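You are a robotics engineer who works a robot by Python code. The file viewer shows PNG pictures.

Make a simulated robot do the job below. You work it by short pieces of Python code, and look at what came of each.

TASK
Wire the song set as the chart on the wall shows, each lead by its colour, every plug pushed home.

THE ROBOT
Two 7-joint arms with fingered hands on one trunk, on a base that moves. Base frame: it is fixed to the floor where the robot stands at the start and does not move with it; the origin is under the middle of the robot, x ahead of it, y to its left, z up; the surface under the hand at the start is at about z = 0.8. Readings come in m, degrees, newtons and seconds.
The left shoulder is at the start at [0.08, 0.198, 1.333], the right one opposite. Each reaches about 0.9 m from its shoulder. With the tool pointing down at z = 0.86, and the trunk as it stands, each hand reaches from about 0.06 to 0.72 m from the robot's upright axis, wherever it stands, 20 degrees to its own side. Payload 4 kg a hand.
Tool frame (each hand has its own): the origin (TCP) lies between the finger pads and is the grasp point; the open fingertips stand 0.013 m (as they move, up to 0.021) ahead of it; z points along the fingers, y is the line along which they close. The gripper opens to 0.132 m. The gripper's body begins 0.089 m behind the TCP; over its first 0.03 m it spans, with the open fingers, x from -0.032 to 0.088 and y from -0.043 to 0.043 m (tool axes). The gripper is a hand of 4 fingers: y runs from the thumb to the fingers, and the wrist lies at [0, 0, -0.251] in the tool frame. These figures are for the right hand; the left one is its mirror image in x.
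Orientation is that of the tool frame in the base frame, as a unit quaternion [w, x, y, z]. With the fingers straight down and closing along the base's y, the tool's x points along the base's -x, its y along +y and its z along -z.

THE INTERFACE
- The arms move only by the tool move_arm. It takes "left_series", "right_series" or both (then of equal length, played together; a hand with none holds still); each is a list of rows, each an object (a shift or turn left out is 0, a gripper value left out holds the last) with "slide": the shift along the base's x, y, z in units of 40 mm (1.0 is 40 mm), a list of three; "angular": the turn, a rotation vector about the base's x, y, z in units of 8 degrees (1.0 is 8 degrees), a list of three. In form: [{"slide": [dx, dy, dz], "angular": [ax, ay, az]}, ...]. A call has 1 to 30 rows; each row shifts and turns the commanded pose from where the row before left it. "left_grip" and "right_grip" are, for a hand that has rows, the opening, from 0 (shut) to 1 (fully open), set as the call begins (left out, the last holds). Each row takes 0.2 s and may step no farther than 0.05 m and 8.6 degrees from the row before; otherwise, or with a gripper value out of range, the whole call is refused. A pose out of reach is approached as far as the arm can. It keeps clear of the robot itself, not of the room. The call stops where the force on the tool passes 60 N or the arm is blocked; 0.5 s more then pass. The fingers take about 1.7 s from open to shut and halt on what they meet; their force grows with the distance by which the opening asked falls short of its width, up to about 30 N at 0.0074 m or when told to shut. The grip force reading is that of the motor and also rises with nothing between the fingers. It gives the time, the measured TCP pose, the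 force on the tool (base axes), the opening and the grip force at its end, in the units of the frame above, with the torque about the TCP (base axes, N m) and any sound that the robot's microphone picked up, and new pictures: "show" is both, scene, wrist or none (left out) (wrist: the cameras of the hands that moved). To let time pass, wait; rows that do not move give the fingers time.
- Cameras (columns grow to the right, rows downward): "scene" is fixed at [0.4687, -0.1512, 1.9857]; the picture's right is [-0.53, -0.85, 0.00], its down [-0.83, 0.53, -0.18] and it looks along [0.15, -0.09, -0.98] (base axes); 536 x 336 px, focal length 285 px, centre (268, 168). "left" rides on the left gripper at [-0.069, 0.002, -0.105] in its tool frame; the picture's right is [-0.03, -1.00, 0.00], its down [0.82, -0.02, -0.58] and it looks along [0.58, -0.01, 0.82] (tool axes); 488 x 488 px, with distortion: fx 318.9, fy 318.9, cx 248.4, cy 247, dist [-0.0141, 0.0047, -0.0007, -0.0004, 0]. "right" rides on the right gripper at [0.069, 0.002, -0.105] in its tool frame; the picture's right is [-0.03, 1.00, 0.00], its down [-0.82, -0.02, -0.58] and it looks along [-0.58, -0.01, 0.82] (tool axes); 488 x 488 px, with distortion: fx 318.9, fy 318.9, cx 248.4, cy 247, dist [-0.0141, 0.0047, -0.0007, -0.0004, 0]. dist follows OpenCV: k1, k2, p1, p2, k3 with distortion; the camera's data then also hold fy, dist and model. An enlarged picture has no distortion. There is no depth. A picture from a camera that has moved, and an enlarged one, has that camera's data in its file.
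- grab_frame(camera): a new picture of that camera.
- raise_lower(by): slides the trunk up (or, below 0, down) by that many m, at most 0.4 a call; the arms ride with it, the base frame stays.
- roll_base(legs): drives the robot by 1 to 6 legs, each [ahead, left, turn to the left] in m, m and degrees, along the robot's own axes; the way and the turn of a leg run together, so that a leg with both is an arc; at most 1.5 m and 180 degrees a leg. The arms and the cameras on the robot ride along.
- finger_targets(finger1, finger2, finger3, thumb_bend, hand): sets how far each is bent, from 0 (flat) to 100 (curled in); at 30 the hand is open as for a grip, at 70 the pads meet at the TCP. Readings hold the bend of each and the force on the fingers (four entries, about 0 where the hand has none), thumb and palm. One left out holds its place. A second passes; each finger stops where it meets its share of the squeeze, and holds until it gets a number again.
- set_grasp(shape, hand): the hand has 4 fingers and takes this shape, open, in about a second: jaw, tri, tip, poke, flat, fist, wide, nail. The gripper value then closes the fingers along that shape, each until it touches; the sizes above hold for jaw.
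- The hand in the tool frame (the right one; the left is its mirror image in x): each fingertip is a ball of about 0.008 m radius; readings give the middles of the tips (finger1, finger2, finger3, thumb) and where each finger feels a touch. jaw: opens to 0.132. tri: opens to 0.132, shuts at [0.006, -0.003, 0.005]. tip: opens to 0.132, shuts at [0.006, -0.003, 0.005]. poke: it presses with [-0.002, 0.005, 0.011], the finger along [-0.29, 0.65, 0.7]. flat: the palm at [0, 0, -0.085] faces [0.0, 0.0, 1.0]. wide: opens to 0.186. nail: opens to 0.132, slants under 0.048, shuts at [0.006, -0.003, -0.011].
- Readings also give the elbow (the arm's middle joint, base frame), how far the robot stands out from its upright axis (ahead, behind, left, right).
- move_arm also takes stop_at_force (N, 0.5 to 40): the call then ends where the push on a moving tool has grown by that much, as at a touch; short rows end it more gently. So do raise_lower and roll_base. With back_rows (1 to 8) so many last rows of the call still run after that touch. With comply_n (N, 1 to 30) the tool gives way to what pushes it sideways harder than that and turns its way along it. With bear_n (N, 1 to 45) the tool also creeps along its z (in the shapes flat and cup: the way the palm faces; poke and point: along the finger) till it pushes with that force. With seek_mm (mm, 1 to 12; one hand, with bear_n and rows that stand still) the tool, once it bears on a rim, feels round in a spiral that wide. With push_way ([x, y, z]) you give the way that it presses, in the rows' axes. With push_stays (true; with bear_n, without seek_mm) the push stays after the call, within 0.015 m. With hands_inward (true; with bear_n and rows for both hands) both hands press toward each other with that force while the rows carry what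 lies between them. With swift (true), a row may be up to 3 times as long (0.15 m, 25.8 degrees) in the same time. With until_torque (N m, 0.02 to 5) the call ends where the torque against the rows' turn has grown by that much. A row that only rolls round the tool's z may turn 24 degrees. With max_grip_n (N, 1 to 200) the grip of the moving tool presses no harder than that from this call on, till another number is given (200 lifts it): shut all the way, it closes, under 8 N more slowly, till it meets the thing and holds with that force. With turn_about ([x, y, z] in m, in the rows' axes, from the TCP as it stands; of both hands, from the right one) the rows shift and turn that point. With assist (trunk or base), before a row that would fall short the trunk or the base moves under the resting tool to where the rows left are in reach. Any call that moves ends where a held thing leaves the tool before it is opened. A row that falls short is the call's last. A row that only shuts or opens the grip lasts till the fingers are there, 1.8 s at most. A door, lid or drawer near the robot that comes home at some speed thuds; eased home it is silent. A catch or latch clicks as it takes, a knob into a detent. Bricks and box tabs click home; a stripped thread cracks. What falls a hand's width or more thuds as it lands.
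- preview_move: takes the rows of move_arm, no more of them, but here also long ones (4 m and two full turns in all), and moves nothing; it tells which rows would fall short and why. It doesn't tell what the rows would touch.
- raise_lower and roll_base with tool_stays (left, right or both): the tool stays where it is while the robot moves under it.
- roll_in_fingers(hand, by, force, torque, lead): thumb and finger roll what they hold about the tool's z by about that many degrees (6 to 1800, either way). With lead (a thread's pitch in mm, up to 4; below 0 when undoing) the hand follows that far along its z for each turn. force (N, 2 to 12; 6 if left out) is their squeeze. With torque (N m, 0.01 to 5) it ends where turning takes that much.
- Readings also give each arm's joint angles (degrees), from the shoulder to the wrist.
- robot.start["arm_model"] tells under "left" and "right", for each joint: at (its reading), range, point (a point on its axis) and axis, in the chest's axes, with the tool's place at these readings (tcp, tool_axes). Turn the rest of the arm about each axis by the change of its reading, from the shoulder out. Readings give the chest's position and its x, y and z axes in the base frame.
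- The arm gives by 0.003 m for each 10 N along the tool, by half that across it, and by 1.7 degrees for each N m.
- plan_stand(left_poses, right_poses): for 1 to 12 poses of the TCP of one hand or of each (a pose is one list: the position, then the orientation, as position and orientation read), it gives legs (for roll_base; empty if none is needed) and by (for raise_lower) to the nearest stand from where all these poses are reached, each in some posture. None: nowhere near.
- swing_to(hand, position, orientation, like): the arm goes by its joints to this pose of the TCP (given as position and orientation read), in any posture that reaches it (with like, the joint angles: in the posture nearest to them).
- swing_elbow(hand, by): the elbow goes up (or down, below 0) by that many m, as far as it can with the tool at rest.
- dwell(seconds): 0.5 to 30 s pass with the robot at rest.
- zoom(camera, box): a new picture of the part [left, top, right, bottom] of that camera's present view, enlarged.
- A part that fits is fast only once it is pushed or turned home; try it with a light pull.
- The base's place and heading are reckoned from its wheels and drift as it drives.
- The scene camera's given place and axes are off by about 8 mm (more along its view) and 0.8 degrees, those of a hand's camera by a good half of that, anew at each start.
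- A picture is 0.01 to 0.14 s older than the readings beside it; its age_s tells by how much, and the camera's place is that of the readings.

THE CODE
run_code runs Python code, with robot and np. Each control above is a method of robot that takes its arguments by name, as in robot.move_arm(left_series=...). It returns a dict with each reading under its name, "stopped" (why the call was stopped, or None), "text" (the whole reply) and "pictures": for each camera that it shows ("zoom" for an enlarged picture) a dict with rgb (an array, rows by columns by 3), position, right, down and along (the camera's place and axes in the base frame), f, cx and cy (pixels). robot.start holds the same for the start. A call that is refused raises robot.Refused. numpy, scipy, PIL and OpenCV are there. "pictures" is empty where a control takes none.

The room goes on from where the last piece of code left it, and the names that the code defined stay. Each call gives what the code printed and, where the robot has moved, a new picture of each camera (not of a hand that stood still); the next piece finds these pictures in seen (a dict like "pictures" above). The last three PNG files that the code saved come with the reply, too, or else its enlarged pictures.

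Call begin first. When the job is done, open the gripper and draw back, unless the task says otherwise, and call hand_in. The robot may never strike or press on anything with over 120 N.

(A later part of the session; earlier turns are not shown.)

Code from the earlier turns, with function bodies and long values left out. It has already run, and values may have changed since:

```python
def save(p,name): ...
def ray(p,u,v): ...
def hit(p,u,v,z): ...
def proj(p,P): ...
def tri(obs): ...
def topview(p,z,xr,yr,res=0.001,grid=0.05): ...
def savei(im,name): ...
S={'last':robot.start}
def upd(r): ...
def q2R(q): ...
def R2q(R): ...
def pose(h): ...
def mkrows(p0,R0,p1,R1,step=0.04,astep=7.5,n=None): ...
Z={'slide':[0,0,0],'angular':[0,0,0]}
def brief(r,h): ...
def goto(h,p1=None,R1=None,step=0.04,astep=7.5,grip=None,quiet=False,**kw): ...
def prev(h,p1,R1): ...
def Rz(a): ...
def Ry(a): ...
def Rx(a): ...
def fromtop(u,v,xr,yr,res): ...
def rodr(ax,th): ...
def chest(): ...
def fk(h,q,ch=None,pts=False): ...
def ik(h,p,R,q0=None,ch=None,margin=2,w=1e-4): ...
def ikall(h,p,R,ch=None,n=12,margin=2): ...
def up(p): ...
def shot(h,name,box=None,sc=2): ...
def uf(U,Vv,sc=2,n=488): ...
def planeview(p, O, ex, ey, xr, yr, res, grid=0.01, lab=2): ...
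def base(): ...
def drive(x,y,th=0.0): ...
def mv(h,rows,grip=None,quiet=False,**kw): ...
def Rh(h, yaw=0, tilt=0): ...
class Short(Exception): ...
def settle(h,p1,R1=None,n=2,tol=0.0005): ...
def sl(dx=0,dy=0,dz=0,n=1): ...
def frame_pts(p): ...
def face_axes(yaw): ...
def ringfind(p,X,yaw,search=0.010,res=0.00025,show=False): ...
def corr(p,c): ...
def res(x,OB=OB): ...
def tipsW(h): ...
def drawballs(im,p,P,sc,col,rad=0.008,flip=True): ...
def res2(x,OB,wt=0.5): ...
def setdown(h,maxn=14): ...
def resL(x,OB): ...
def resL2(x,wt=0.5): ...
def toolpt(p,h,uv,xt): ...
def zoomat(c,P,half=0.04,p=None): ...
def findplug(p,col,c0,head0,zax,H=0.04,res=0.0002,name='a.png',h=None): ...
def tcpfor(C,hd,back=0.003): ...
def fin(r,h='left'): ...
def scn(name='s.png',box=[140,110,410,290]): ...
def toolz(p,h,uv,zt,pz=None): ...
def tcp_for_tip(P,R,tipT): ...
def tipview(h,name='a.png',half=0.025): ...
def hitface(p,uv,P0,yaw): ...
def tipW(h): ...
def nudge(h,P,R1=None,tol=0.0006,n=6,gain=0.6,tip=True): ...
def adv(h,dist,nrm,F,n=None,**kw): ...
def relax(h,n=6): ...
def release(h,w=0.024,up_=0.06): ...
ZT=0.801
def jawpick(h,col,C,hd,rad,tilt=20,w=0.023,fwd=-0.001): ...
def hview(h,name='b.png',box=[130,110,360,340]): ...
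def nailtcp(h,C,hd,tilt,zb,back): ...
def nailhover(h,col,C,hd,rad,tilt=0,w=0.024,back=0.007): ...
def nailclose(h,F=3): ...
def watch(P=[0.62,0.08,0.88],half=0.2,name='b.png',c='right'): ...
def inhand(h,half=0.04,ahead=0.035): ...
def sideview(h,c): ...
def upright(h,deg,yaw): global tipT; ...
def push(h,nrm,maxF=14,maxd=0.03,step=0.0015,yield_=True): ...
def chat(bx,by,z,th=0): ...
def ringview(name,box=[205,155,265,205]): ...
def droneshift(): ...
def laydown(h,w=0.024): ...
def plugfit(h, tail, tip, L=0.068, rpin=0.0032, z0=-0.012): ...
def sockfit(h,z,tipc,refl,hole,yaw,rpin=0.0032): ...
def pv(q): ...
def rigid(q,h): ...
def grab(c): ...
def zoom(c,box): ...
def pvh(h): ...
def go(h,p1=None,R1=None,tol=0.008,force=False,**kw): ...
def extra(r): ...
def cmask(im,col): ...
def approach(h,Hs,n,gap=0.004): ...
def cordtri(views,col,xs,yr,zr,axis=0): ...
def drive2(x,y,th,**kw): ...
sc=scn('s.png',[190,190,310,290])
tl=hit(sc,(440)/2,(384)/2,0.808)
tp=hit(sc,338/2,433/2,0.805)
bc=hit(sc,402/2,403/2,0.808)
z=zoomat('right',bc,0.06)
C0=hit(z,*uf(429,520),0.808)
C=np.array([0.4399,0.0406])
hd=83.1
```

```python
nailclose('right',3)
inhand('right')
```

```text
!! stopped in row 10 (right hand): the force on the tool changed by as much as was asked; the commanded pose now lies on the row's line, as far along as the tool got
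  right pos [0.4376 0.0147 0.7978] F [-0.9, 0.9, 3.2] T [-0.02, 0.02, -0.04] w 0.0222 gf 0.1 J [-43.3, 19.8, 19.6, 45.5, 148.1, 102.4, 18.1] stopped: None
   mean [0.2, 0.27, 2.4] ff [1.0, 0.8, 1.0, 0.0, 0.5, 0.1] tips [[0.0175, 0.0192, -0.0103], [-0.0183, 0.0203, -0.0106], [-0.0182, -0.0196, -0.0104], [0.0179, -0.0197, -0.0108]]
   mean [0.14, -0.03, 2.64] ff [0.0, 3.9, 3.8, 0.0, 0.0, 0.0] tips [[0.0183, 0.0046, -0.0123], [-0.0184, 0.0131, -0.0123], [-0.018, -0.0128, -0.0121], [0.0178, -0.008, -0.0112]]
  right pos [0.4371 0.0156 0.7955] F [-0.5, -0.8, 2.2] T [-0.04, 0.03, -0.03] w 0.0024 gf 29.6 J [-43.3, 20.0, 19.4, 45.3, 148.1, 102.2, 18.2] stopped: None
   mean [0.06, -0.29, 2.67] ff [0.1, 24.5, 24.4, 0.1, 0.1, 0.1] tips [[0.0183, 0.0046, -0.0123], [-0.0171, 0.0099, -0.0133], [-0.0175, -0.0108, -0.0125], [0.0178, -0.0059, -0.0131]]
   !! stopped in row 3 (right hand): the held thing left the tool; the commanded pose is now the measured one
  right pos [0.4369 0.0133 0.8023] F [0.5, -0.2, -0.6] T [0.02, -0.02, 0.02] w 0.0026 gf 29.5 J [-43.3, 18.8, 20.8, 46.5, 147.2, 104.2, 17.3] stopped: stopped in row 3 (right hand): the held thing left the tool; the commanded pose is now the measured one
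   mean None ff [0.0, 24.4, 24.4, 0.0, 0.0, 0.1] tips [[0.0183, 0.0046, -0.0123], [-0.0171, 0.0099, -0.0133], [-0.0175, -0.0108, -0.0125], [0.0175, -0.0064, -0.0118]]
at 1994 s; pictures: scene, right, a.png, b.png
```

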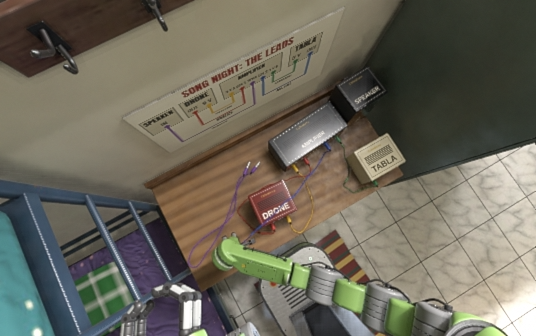

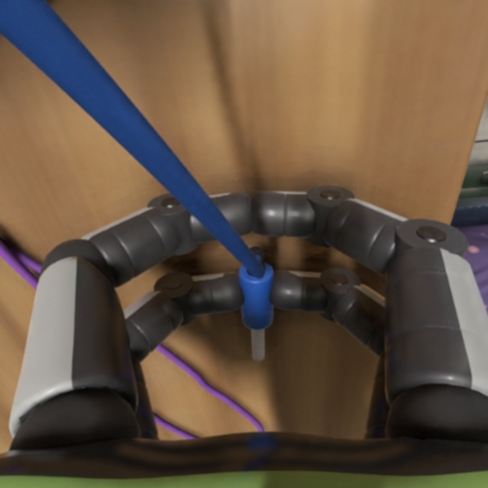

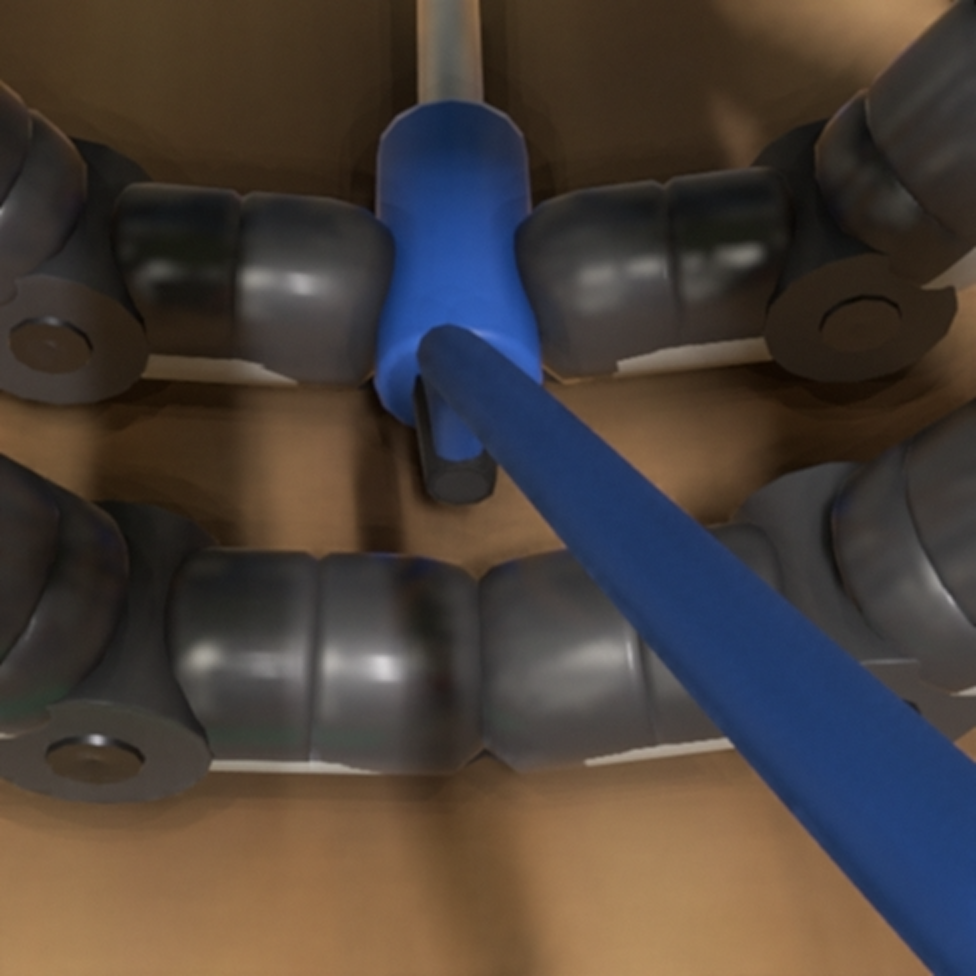

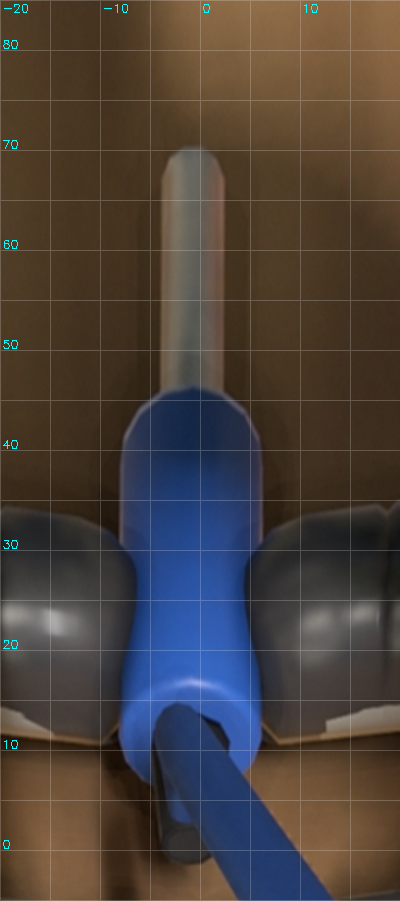

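```python
r=mv('right',sl(dz=0.02,n=4)+[Z]*3); fin(r,'right')
inhand('right')
scn('s.png',[190,180,310,290])
```

```text
right pos [0.4373 0.0153 0.8222] F [0.4, 0.3, -0.5] T [0.01, -0.02, -0.02] w 0.0026 gf 29.9 J [-43.3, 17.1, 24.0, 48.5, 145.0, 108.9, 15.0] stopped: None
   mean [-0.19, 0.08, -0.17] ff [0.0, 24.5, 24.4, 0.1, 0.1, 0.1] tips [[0.0183, 0.0046, -0.0123], [-0.0171, 0.0099, -0.0133], [-0.0175, -0.0108, -0.0125], [0.0175, -0.0064, -0.0118]]
at 1995 s; pictures: scene, right, b.png, s.png
```

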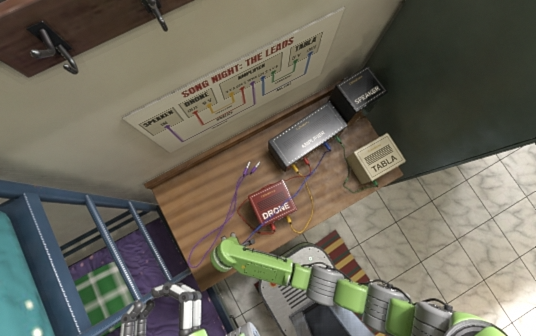

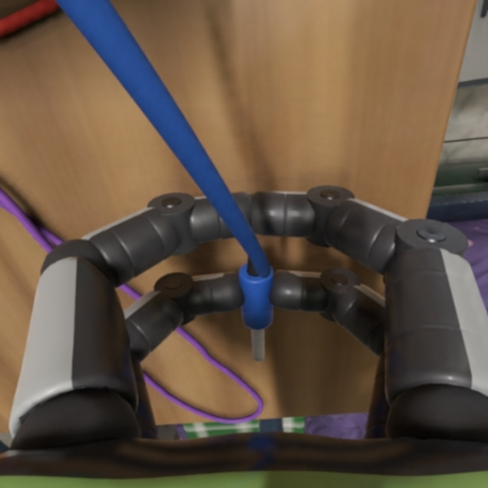

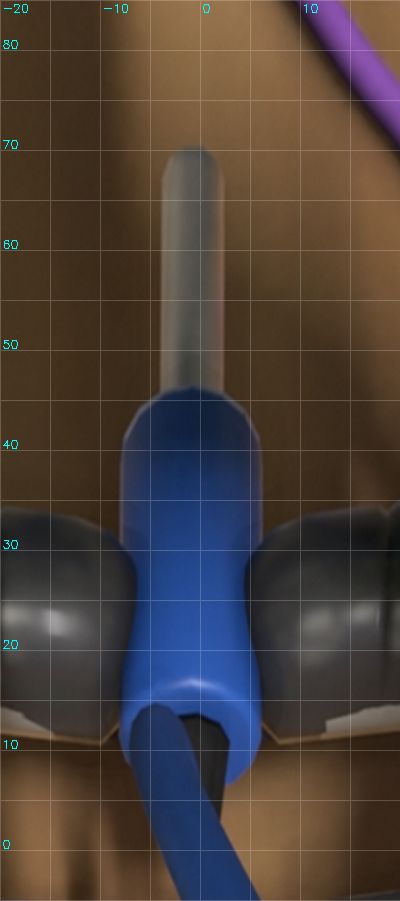

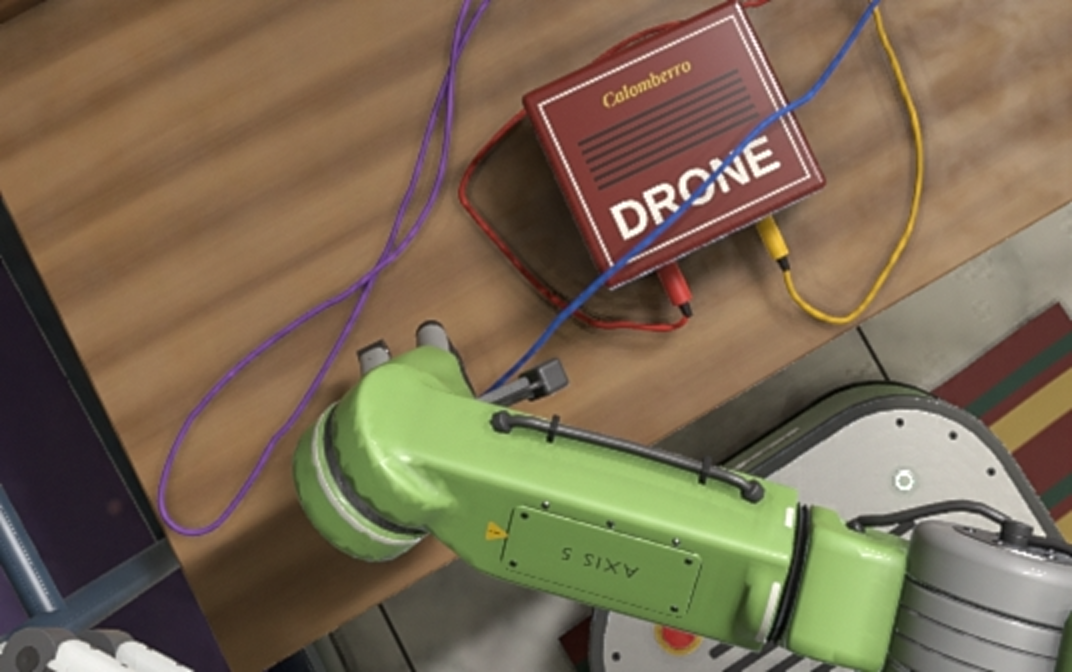

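```python
tipT,pit,yw=plugfit('right',(-1.5,-3.5),(-1.0,66.3))
go('right',[0.435,0.005,0.98],Rh('right',83,0),step=0.012,stop_at_force=4)
sc=grab('scene')
savei(topview(sc,0.0,(-1.0,0.5),(-1.4,0.2),0.002,0.1),'a.png')
for P,y,t in [([0.42,-0.05,1.08],75,15),([0.40,-0.10,1.17],65,32)]:
    q,e,a=ik('right',np.array(P),Rh('right',y,t)); print(P,q.round(0),round(e,4),round(a,1))
```

```text
pitch down 0.4 yaw left -0.4 tipT [-0.0644  0.001  -0.0117]
  right pos [0.4338 0.0053 0.9814] F [-1.2, 0.3, -0.3] T [-0.01, 0.02, 0.0] w 0.0015 gf 30.1 J [-42.7, 7.4, 52.2, 51.5, 122.6, 144.5, -8.0] stopped: None
   err mm [-1.2  0.3  1.4] deg 0.22
[0.42, -0.05, 1.08] [-33. -14.  75.  67. 123. 157. -15.] 0.0 0.0
[0.4, -0.1, 1.17] [-21. -29.  82.  91. 132. 162. -10.] 0.0 0.0
at 2002 s; pictures: scene, right, a.png
```

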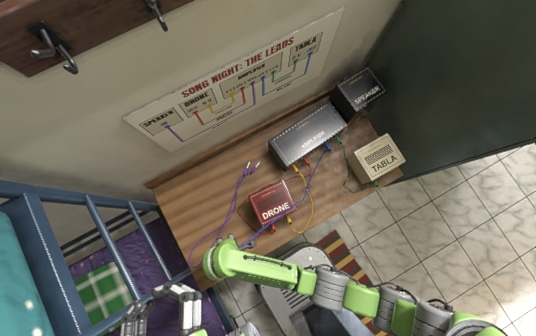

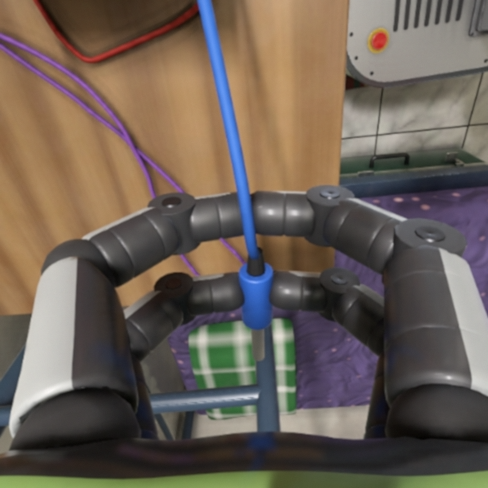

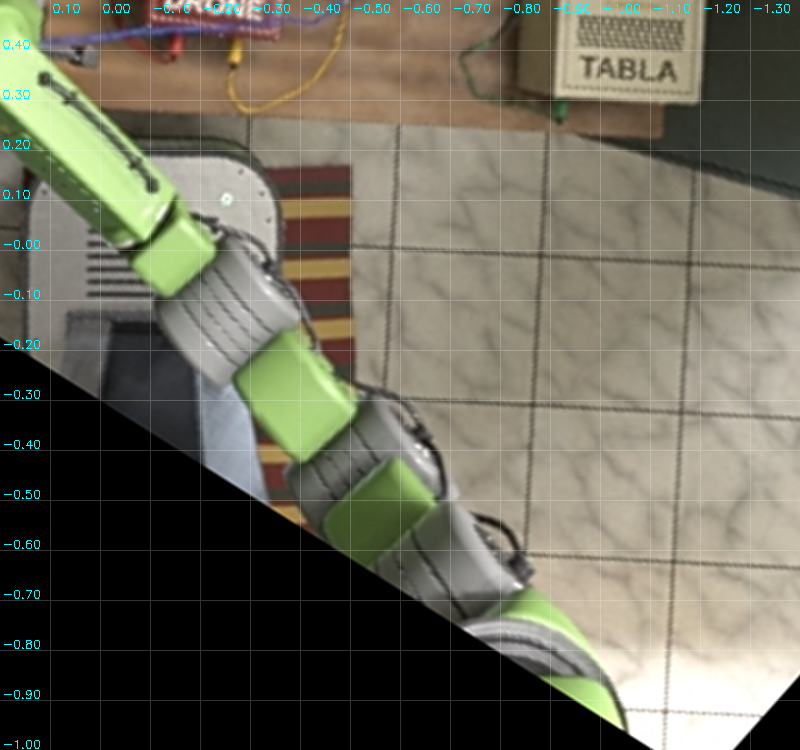

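```python
CT=np.array([0.556,-0.522,0.842])
def cd(h='right'): return round(float(np.linalg.norm(pose(h)[0]-CT)),3)
go('right',[0.42,-0.05,1.11],Rh('right',58,27),step=0.012,stop_at_force=4); print(cd())
r=drive2(-0.10,-0.19,0); print(cd(),r['right_ft_force'])
scn('a.png',[200,130,420,300])
r=drive2(-0.21,-0.28,0); print(cd(),r['right_ft_force'])
scn('s.png',[200,130,420,300])
```

```text
right pos [ 0.4196 -0.0489  1.1101] F [-0.3, 0.0, 0.6] T [0.02, -0.01, 0.0] w 0.0015 gf 29.7 J [-32.1, -15.5, 62.4, 92.2, 130.3, 150.5, 9.5] stopped: None
   err mm [-0.4  1.1  0.1] deg 0.27
0.561
base [-0.1013, -0.1888, -0.1] None [0.3586, 0.022, 1.4715] [0.3192, -0.1138, 1.1106]
0.543 [-0.2, -0.3, 0.3]
base [-0.2069, -0.2777, -0.0] None [0.2538, -0.0693, 1.4711] [0.2145, -0.2034, 1.11]
0.538 [0.1, 1.0, -0.5]
at 2014 s; pictures: scene, right, left, a.png, s.png
```

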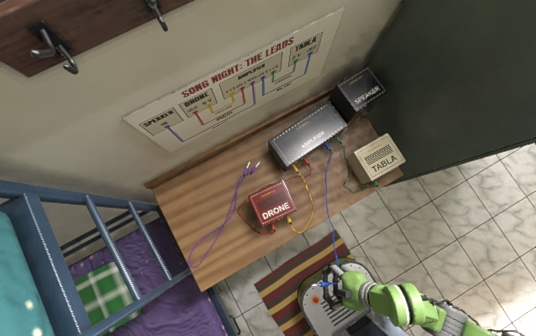

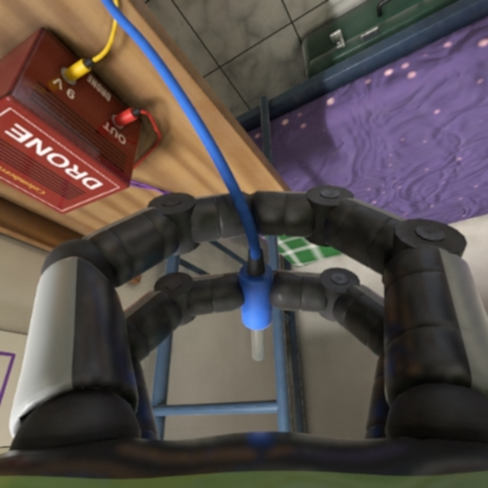

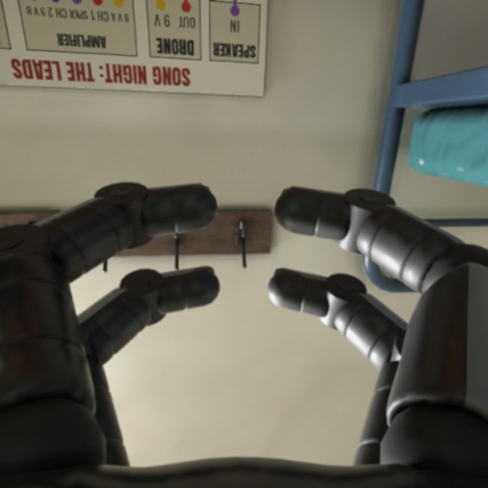

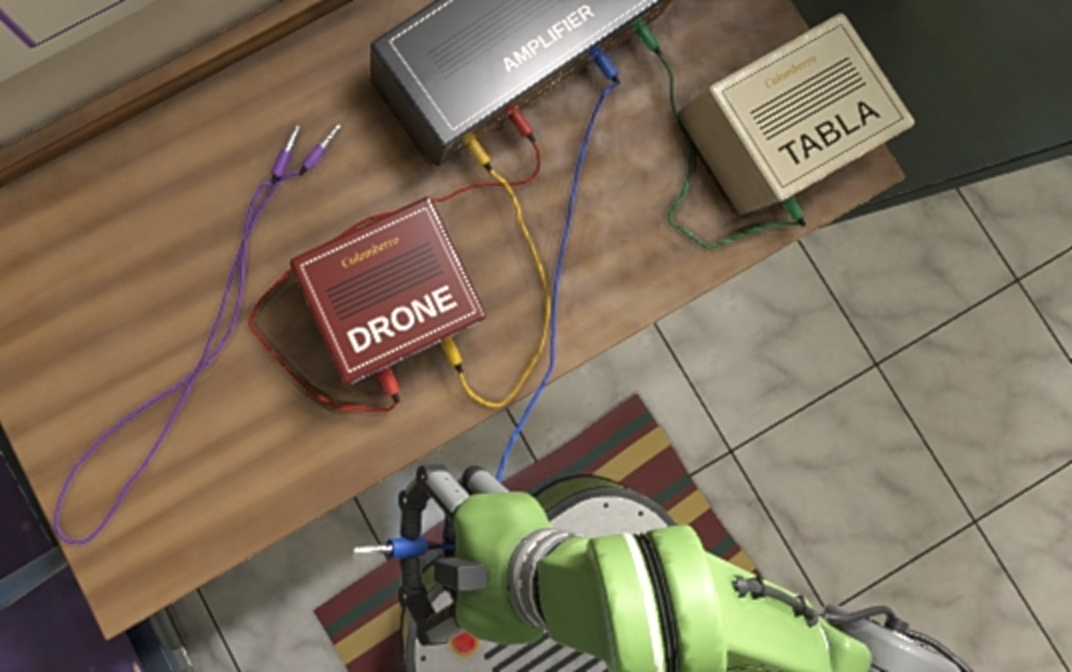

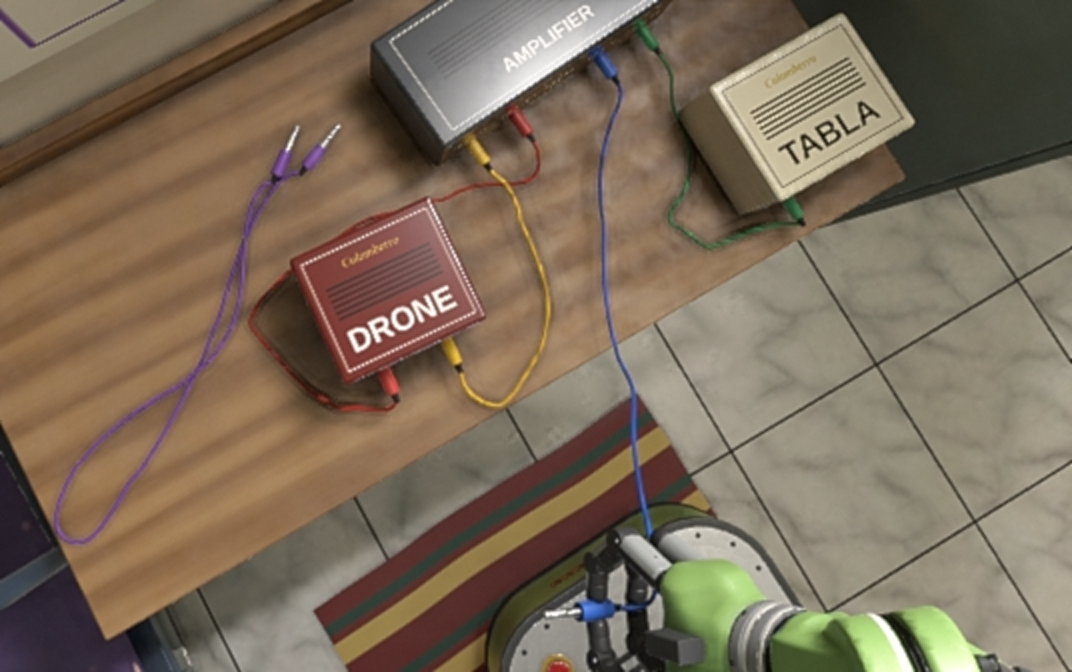

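```python
r=drive2(-0.30,-0.40,0); print(cd(),r['right_ft_force'])
r=drive2(-0.335,-0.48,-18); print(cd(),r['right_ft_force'])
scn('a.png',[260,130,480,300])
p,R=pose('right')
go('right',[0.10,-0.62,1.08],Rh('right',30,20),step=0.012,stop_at_force=4); print(cd())
scn('s.png',[260,130,480,300])
```

```text
base [-0.2986, -0.3984, 0.1] None [0.1629, -0.1893, 1.4714] [0.1214, -0.3252, 1.109]
0.547 [-1.0, -0.4, 0.6]
base [-0.3336, -0.4787, -18.1] None [0.1723, -0.4206, 1.4693] [0.0897, -0.5373, 1.1095]
0.538 [-0.9, 0.2, 0.8]
  right pos [ 0.1    -0.6205  1.0794] F [0.1, 0.2, -0.5] T [0.01, -0.04, -0.02] w 0.0015 gf 29.7 J [-22.9, -17.9, 65.9, 85.0, 125.6, 152.0, 6.3] stopped: None
   err mm [ 0.  -0.5 -0.6] deg 0.13
0.523
at 2024 s; pictures: scene, right, left, a.png, s.png
```

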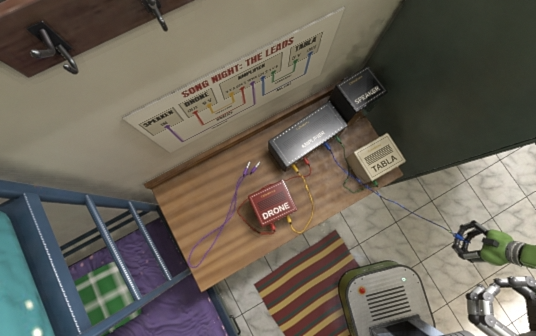

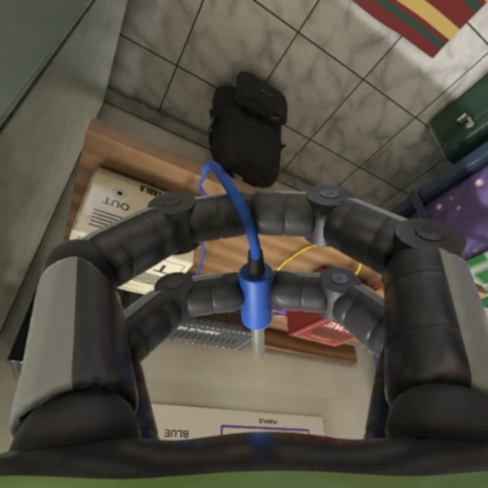

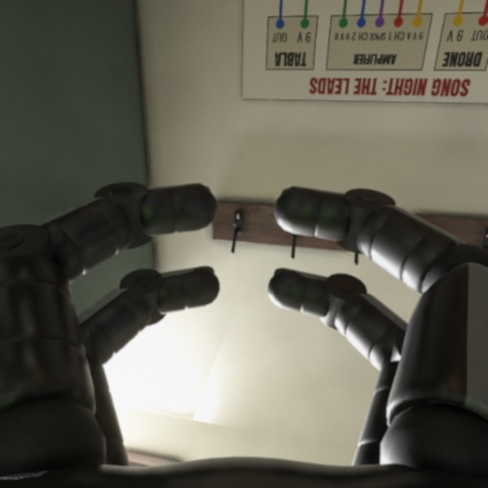

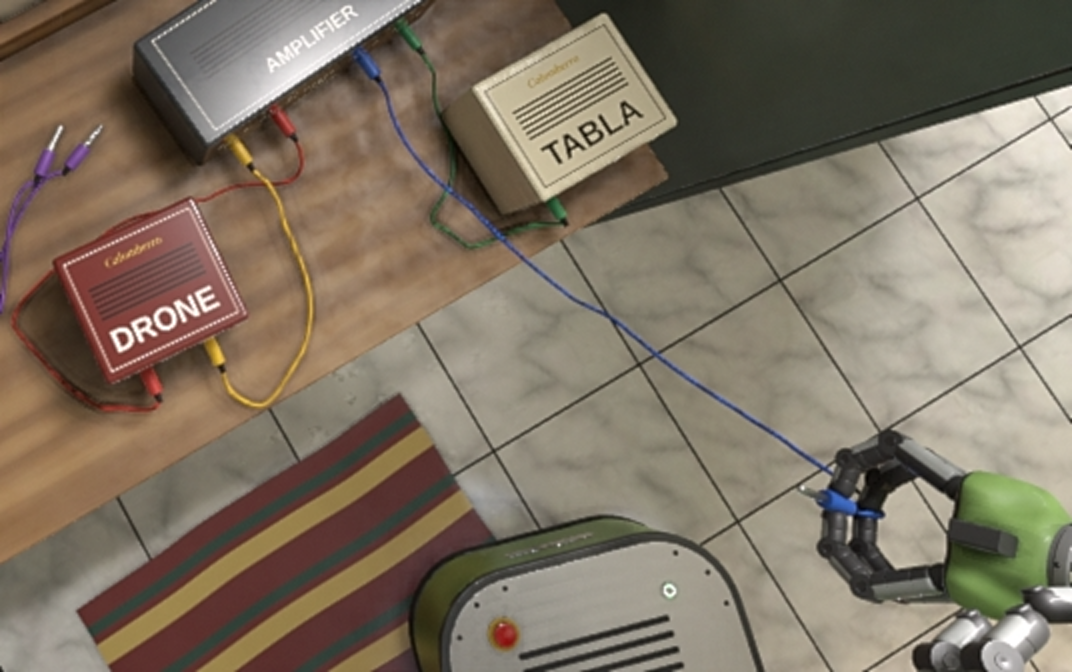

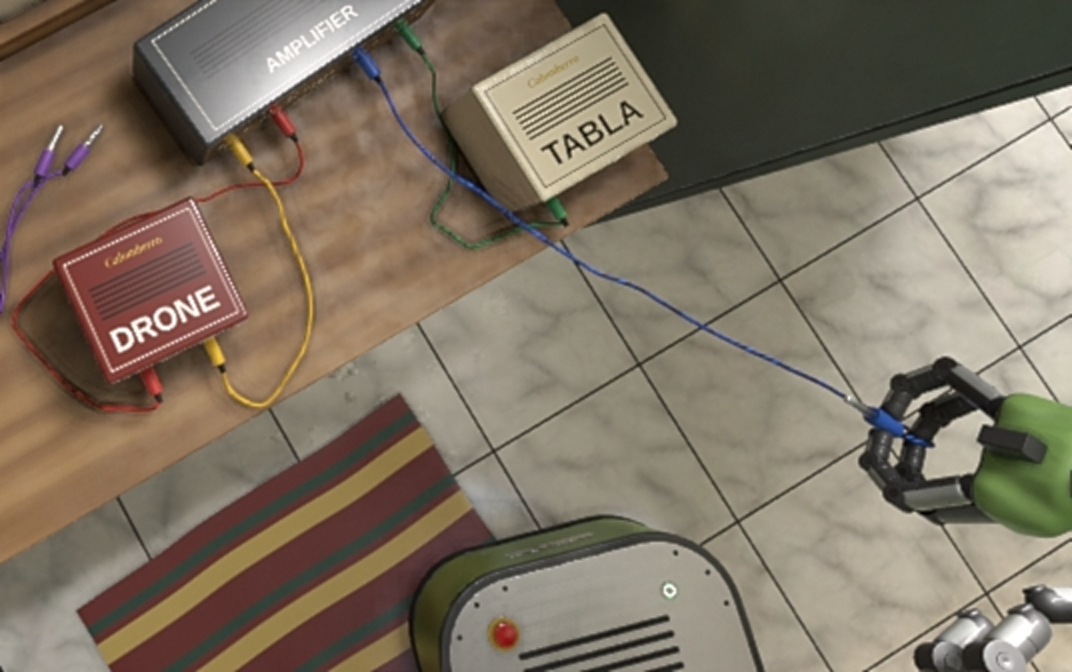

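```python
nT,lT=face_axes(-3.2)
RI=Rh('right',-3.2-yw,pit)
go('right',[0.09,-0.64,0.95],Rh('right',10,8),step=0.012,stop_at_force=4); print(cd())
go('right',[0.09,-0.675,0.86],RI,step=0.012,stop_at_force=4); print(cd())
r=drive2(-0.17,-0.48,-18); print(cd(),r['right_ft_force'])
r=drive2(-0.06,-0.48,-18,tool_stays='right'); print(r['chest position'],r['right_joint angles'],r['right_elbow'])
scn('s.png',[280,120,480,280])
z=tipview('right','a.png',0.06)
```

```text
right pos [ 0.0912 -0.6397  0.9496] F [0.0, -0.5, -0.6] T [0.0, 0.01, -0.01] w 0.0015 gf 29.9 J [-25.2, -11.4, 44.1, 84.2, 126.5, 139.7, 33.4] stopped: None
   err mm [ 1.2  0.3 -0.4] deg 0.21
0.491
  right pos [ 0.0881 -0.6762  0.8596] F [-0.3, 1.0, 1.0] T [-0.03, 0.0, 0.02] w 0.0015 gf 29.6 J [-20.2, -3.0, 30.1, 75.8, 134.2, 128.4, 49.1] stopped: None
   err mm [-1.9 -1.2 -0.4] deg 0.27
0.493
base [-0.1724, -0.4814, -17.6] None [0.3355, -0.4219, 1.4691] [0.2544, -0.677, 0.8606]
0.34 [0.3, -0.3, -0.3]
base [-0.062, -0.4768, -17.9] None [0.4426, -0.4199, 1.4706] [0.251, -0.6764, 0.8594]
[-0.0595, -0.4813, 1.3803] [-20.8, -25.5, 34.6, 95.8, 131.9, 131.8, 47.5] [-0.0556, -0.6933, 1.0664]
at 2040 s; pictures: scene, right, left, s.png, a.png
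```

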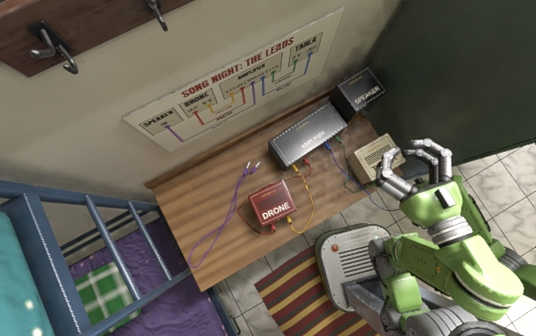

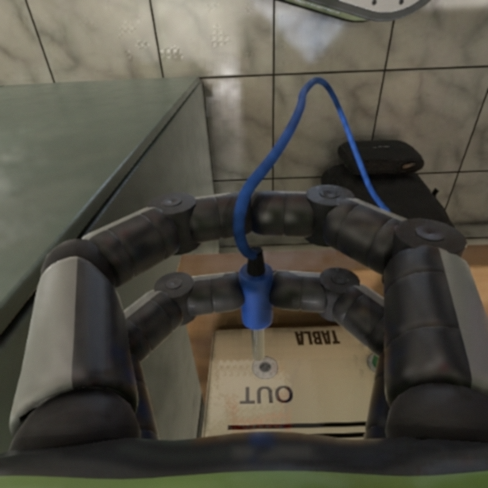

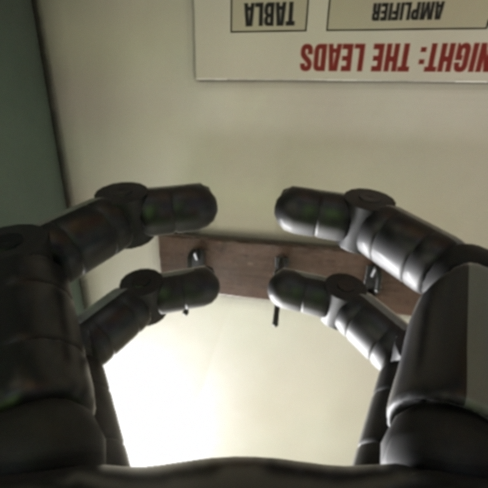

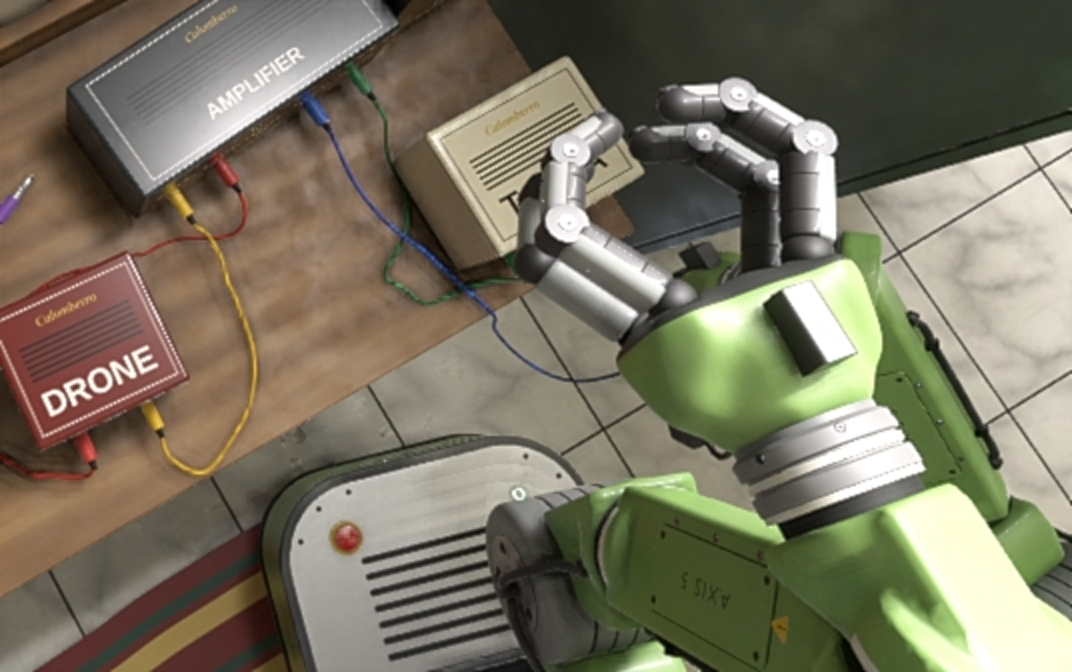

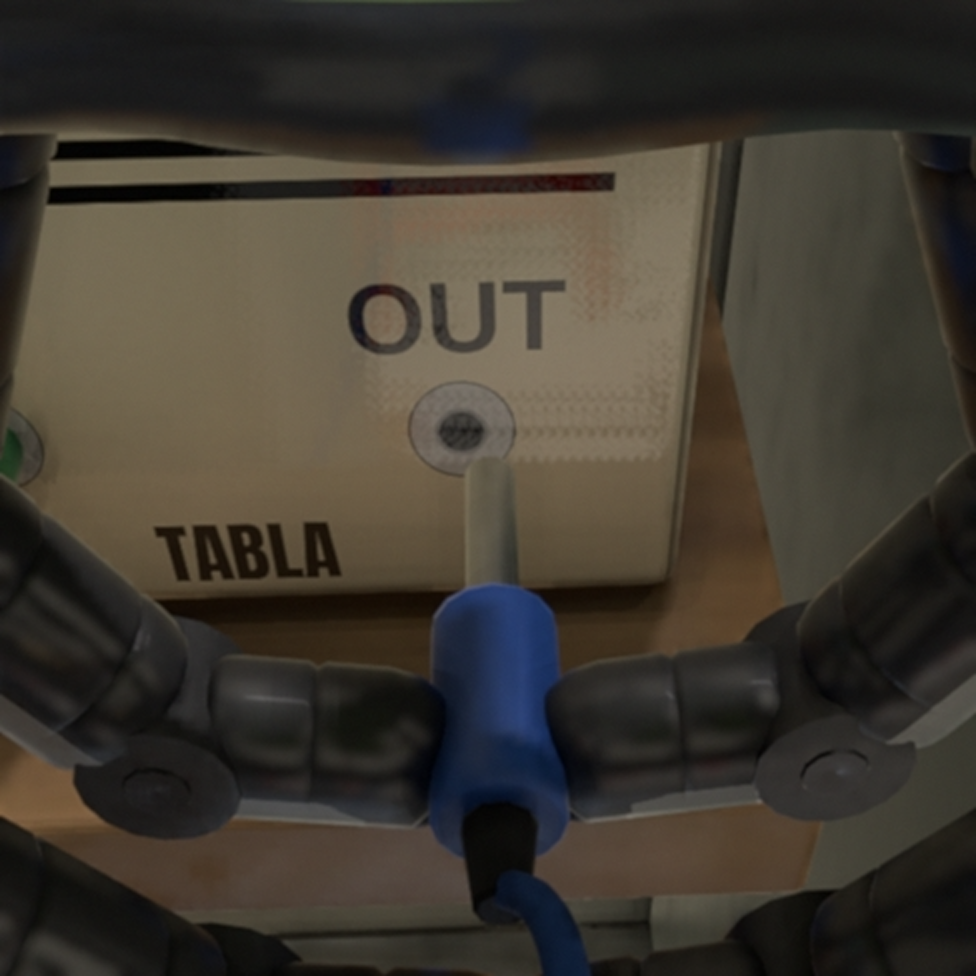

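```python
b1=hit(z,*uf(180,599),0.803); b2=hit(z,*uf(650,582),0.803); print(b1,b2,np.degrees(np.arctan2(*(b1-b2)[[1,0]]))-90)
TO=hit(z,*uf(461,430),0.8392); print('hole by z',TO, hitface(z,uf(461,430),b2,-3.2))
upd(robot.set_grasp(shape='fist',hand='left'))
go('left',[0.47,-0.45,1.30],Rh('left',-25,50),step=0.03)
go('left',[0.47,-0.52,1.12],Rh('left',-55,25),step=0.025)
go('left',[0.455,-0.64,0.975],Rh('left',-80,15),step=0.02,stop_at_force=5)
scn('s.png',[280,120,480,280])
```

```text
[ 0.3776623 -0.6219074  0.803    ] [ 0.37499049 -0.71268206  0.803     ] -1.6859206589864755
hole by z [ 0.37416772 -0.6772332   0.8392    ] [ 0.37696777 -0.67731594  0.83727158]
  left pos [ 0.4689 -0.4504  1.3007] F [0.4, -0.3, 0.8] T [0.0, 0.0, 0.03] w 0.0001 gf 0.1 J [4.2, -18.7, 83.4, 101.0, 122.6, 156.1, 19.9] stopped: None
   err mm [-1.1 -0.4  0.7] deg 0.1
  left pos [ 0.4707 -0.5212  1.1217] F [-0.7, -0.4, -0.4] T [0.03, 0.04, -0.01] w 0.0001 gf 0.1 J [-1.5, -17.5, 75.7, 77.2, 133.6, 150.2, 1.5] stopped: None
   err mm [ 0.7 -1.2  1.7] deg 0.15
  left pos [ 0.4556 -0.6396  0.974 ] F [-0.1, 0.1, -0.5] T [-0.01, -0.03, 0.02] w 0.0001 gf 0.0 J [-17.2, 0.5, 50.1, 62.8, 145.2, 128.3, 2.4] stopped: None
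   err mm [ 0.6  0.4 -1. ] deg 0.26
at 2056 s; pictures: scene, left, s.png
```

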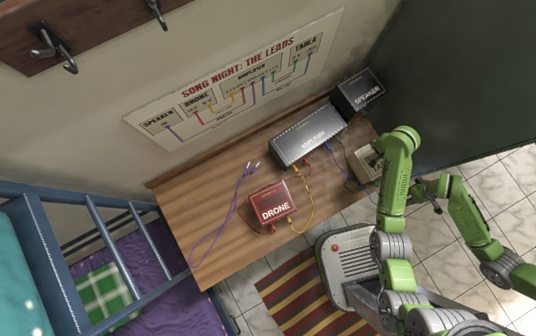

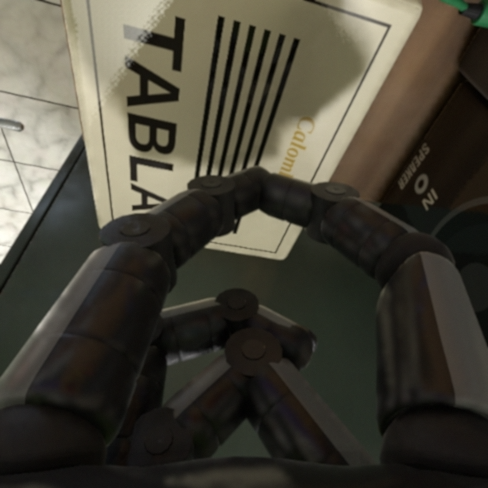

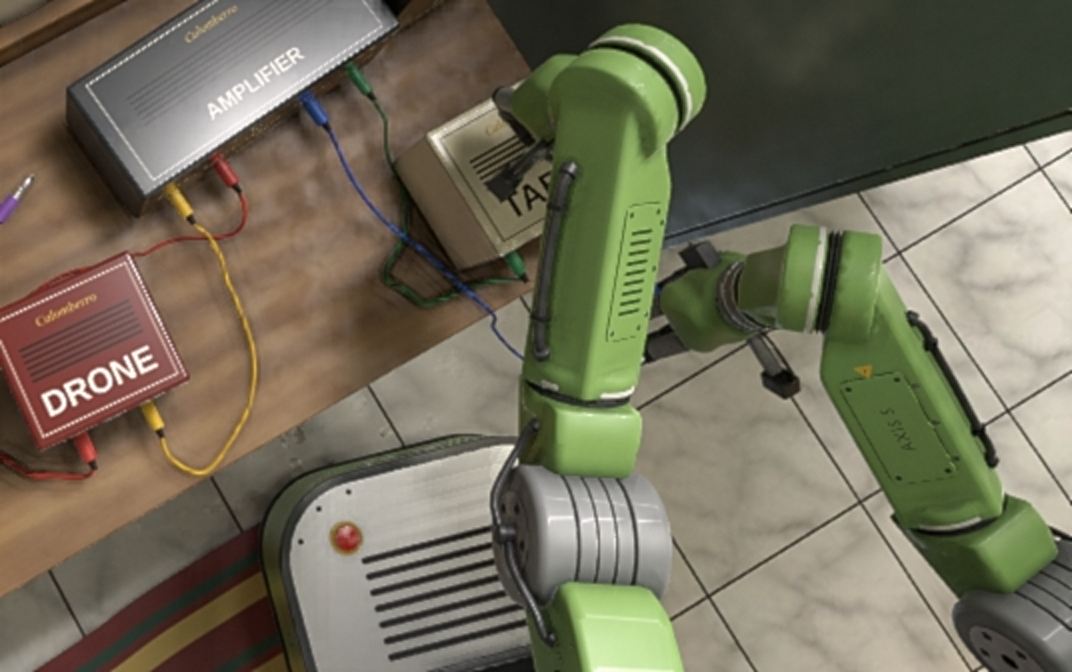

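```python
r=mv('left',sl(dz=-0.06,n=12),stop_at_force=3)
r=mv('left',[Z]*10,bear_n=25,push_way=[0,0,-1],push_stays=True)
nT,lT=face_axes(-2.5); RI=Rh('right',-2.5-yw,pit)
TO=np.array([0.3755,-0.6773,0.8392])
go('right',tcp_for_tip(TO-nT*0.018,RI,tipT),RI,step=0.008,stop_at_force=4)
z=tipview('right','a.png',0.04)
```

```text
!! stopped in row 8 (left hand): the force on the tool changed by as much as was asked; the commanded pose now lies on the row's line, as far along as the tool got
  left pos [ 0.4555 -0.6404  0.9416] F [-0.4, -0.5, 0.8] T [0.0, 0.01, -0.03] w 0.0001 gf 0.0 J [-17.3, 0.7, 45.5, 63.2, 148.9, 121.9, 5.6] stopped: stopped in row 8 (left hand): the force on the tool changed by as much as was asked; the commanded pose now lies on the row's line, as far along as the tool got
  left pos [ 0.4543 -0.6408  0.9396] F [-6.6, 0.2, 25.9] T [0.51, 0.08, 0.13] w 0.0001 gf 0.0 J [-17.5, 1.3, 44.6, 62.9, 149.1, 120.7, 6.4] stopped: None
  right pos [ 0.2979 -0.6751  0.8262] F [0.2, -0.2, 0.1] T [0.0, 0.03, -0.03] w 0.0015 gf 29.8 J [-20.6, -12.8, 25.9, 87.5, 136.5, 124.5, 51.4] stopped: None
   err mm [ 4.7  0.1 -0.9] deg 0.19
at 2064 s; pictures: scene, right, left, a.png
```

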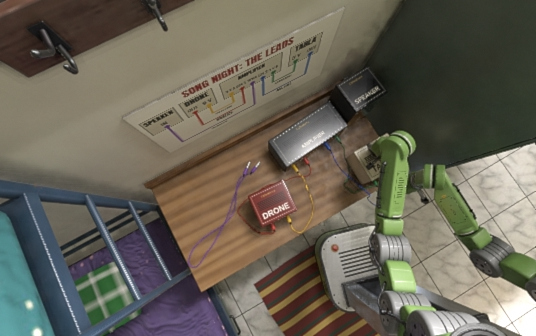

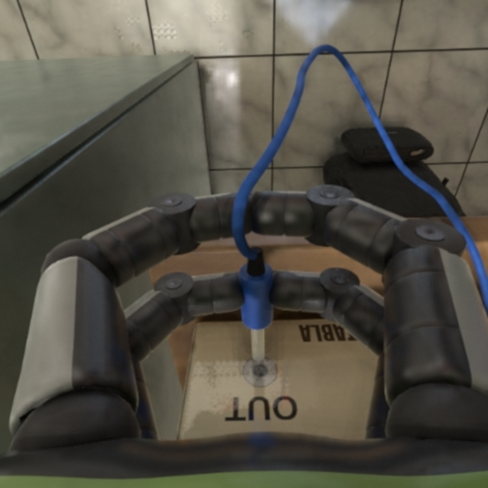

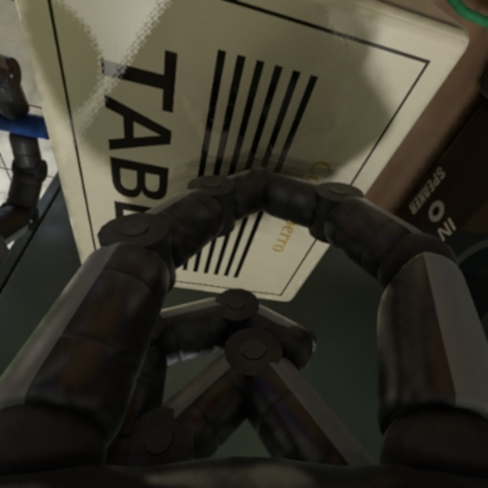

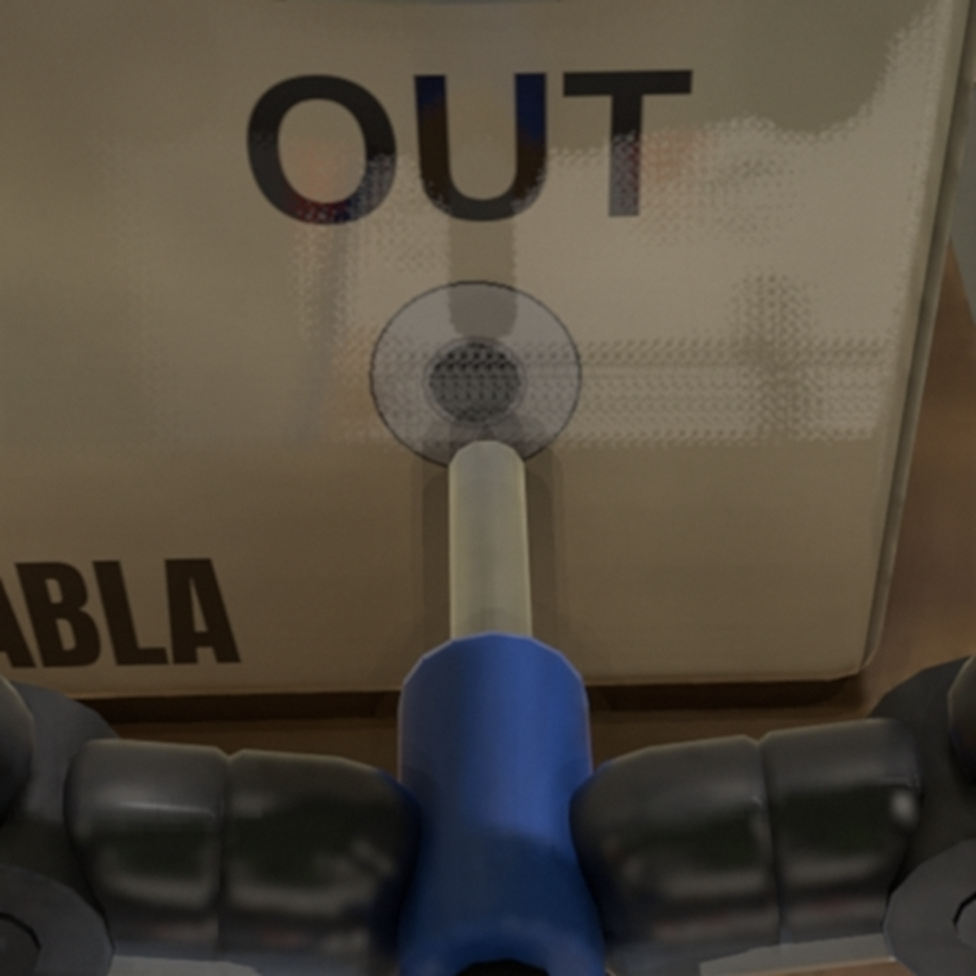

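```python
Hs=sockfit('right',z,(487,473),(483,312),(476,380),-2.5)
z=approach('right',Hs,nT)
```

```text
tip px pred [485.54286116 513.91289501] seen (487, 473)
gap tip-face mm 8.1 resid [ 0.  0. -0.]
hole [ 0.3721 -0.6766  0.8419]
hole by z [ 0.376  -0.6768  0.8392] tip corr [ 1.8 -0.4  2.5]
move [4.1 0.5 0.9]
[-0.25, -0.02, -0.04]
at 2066 s; pictures: scene, right, a.png
```

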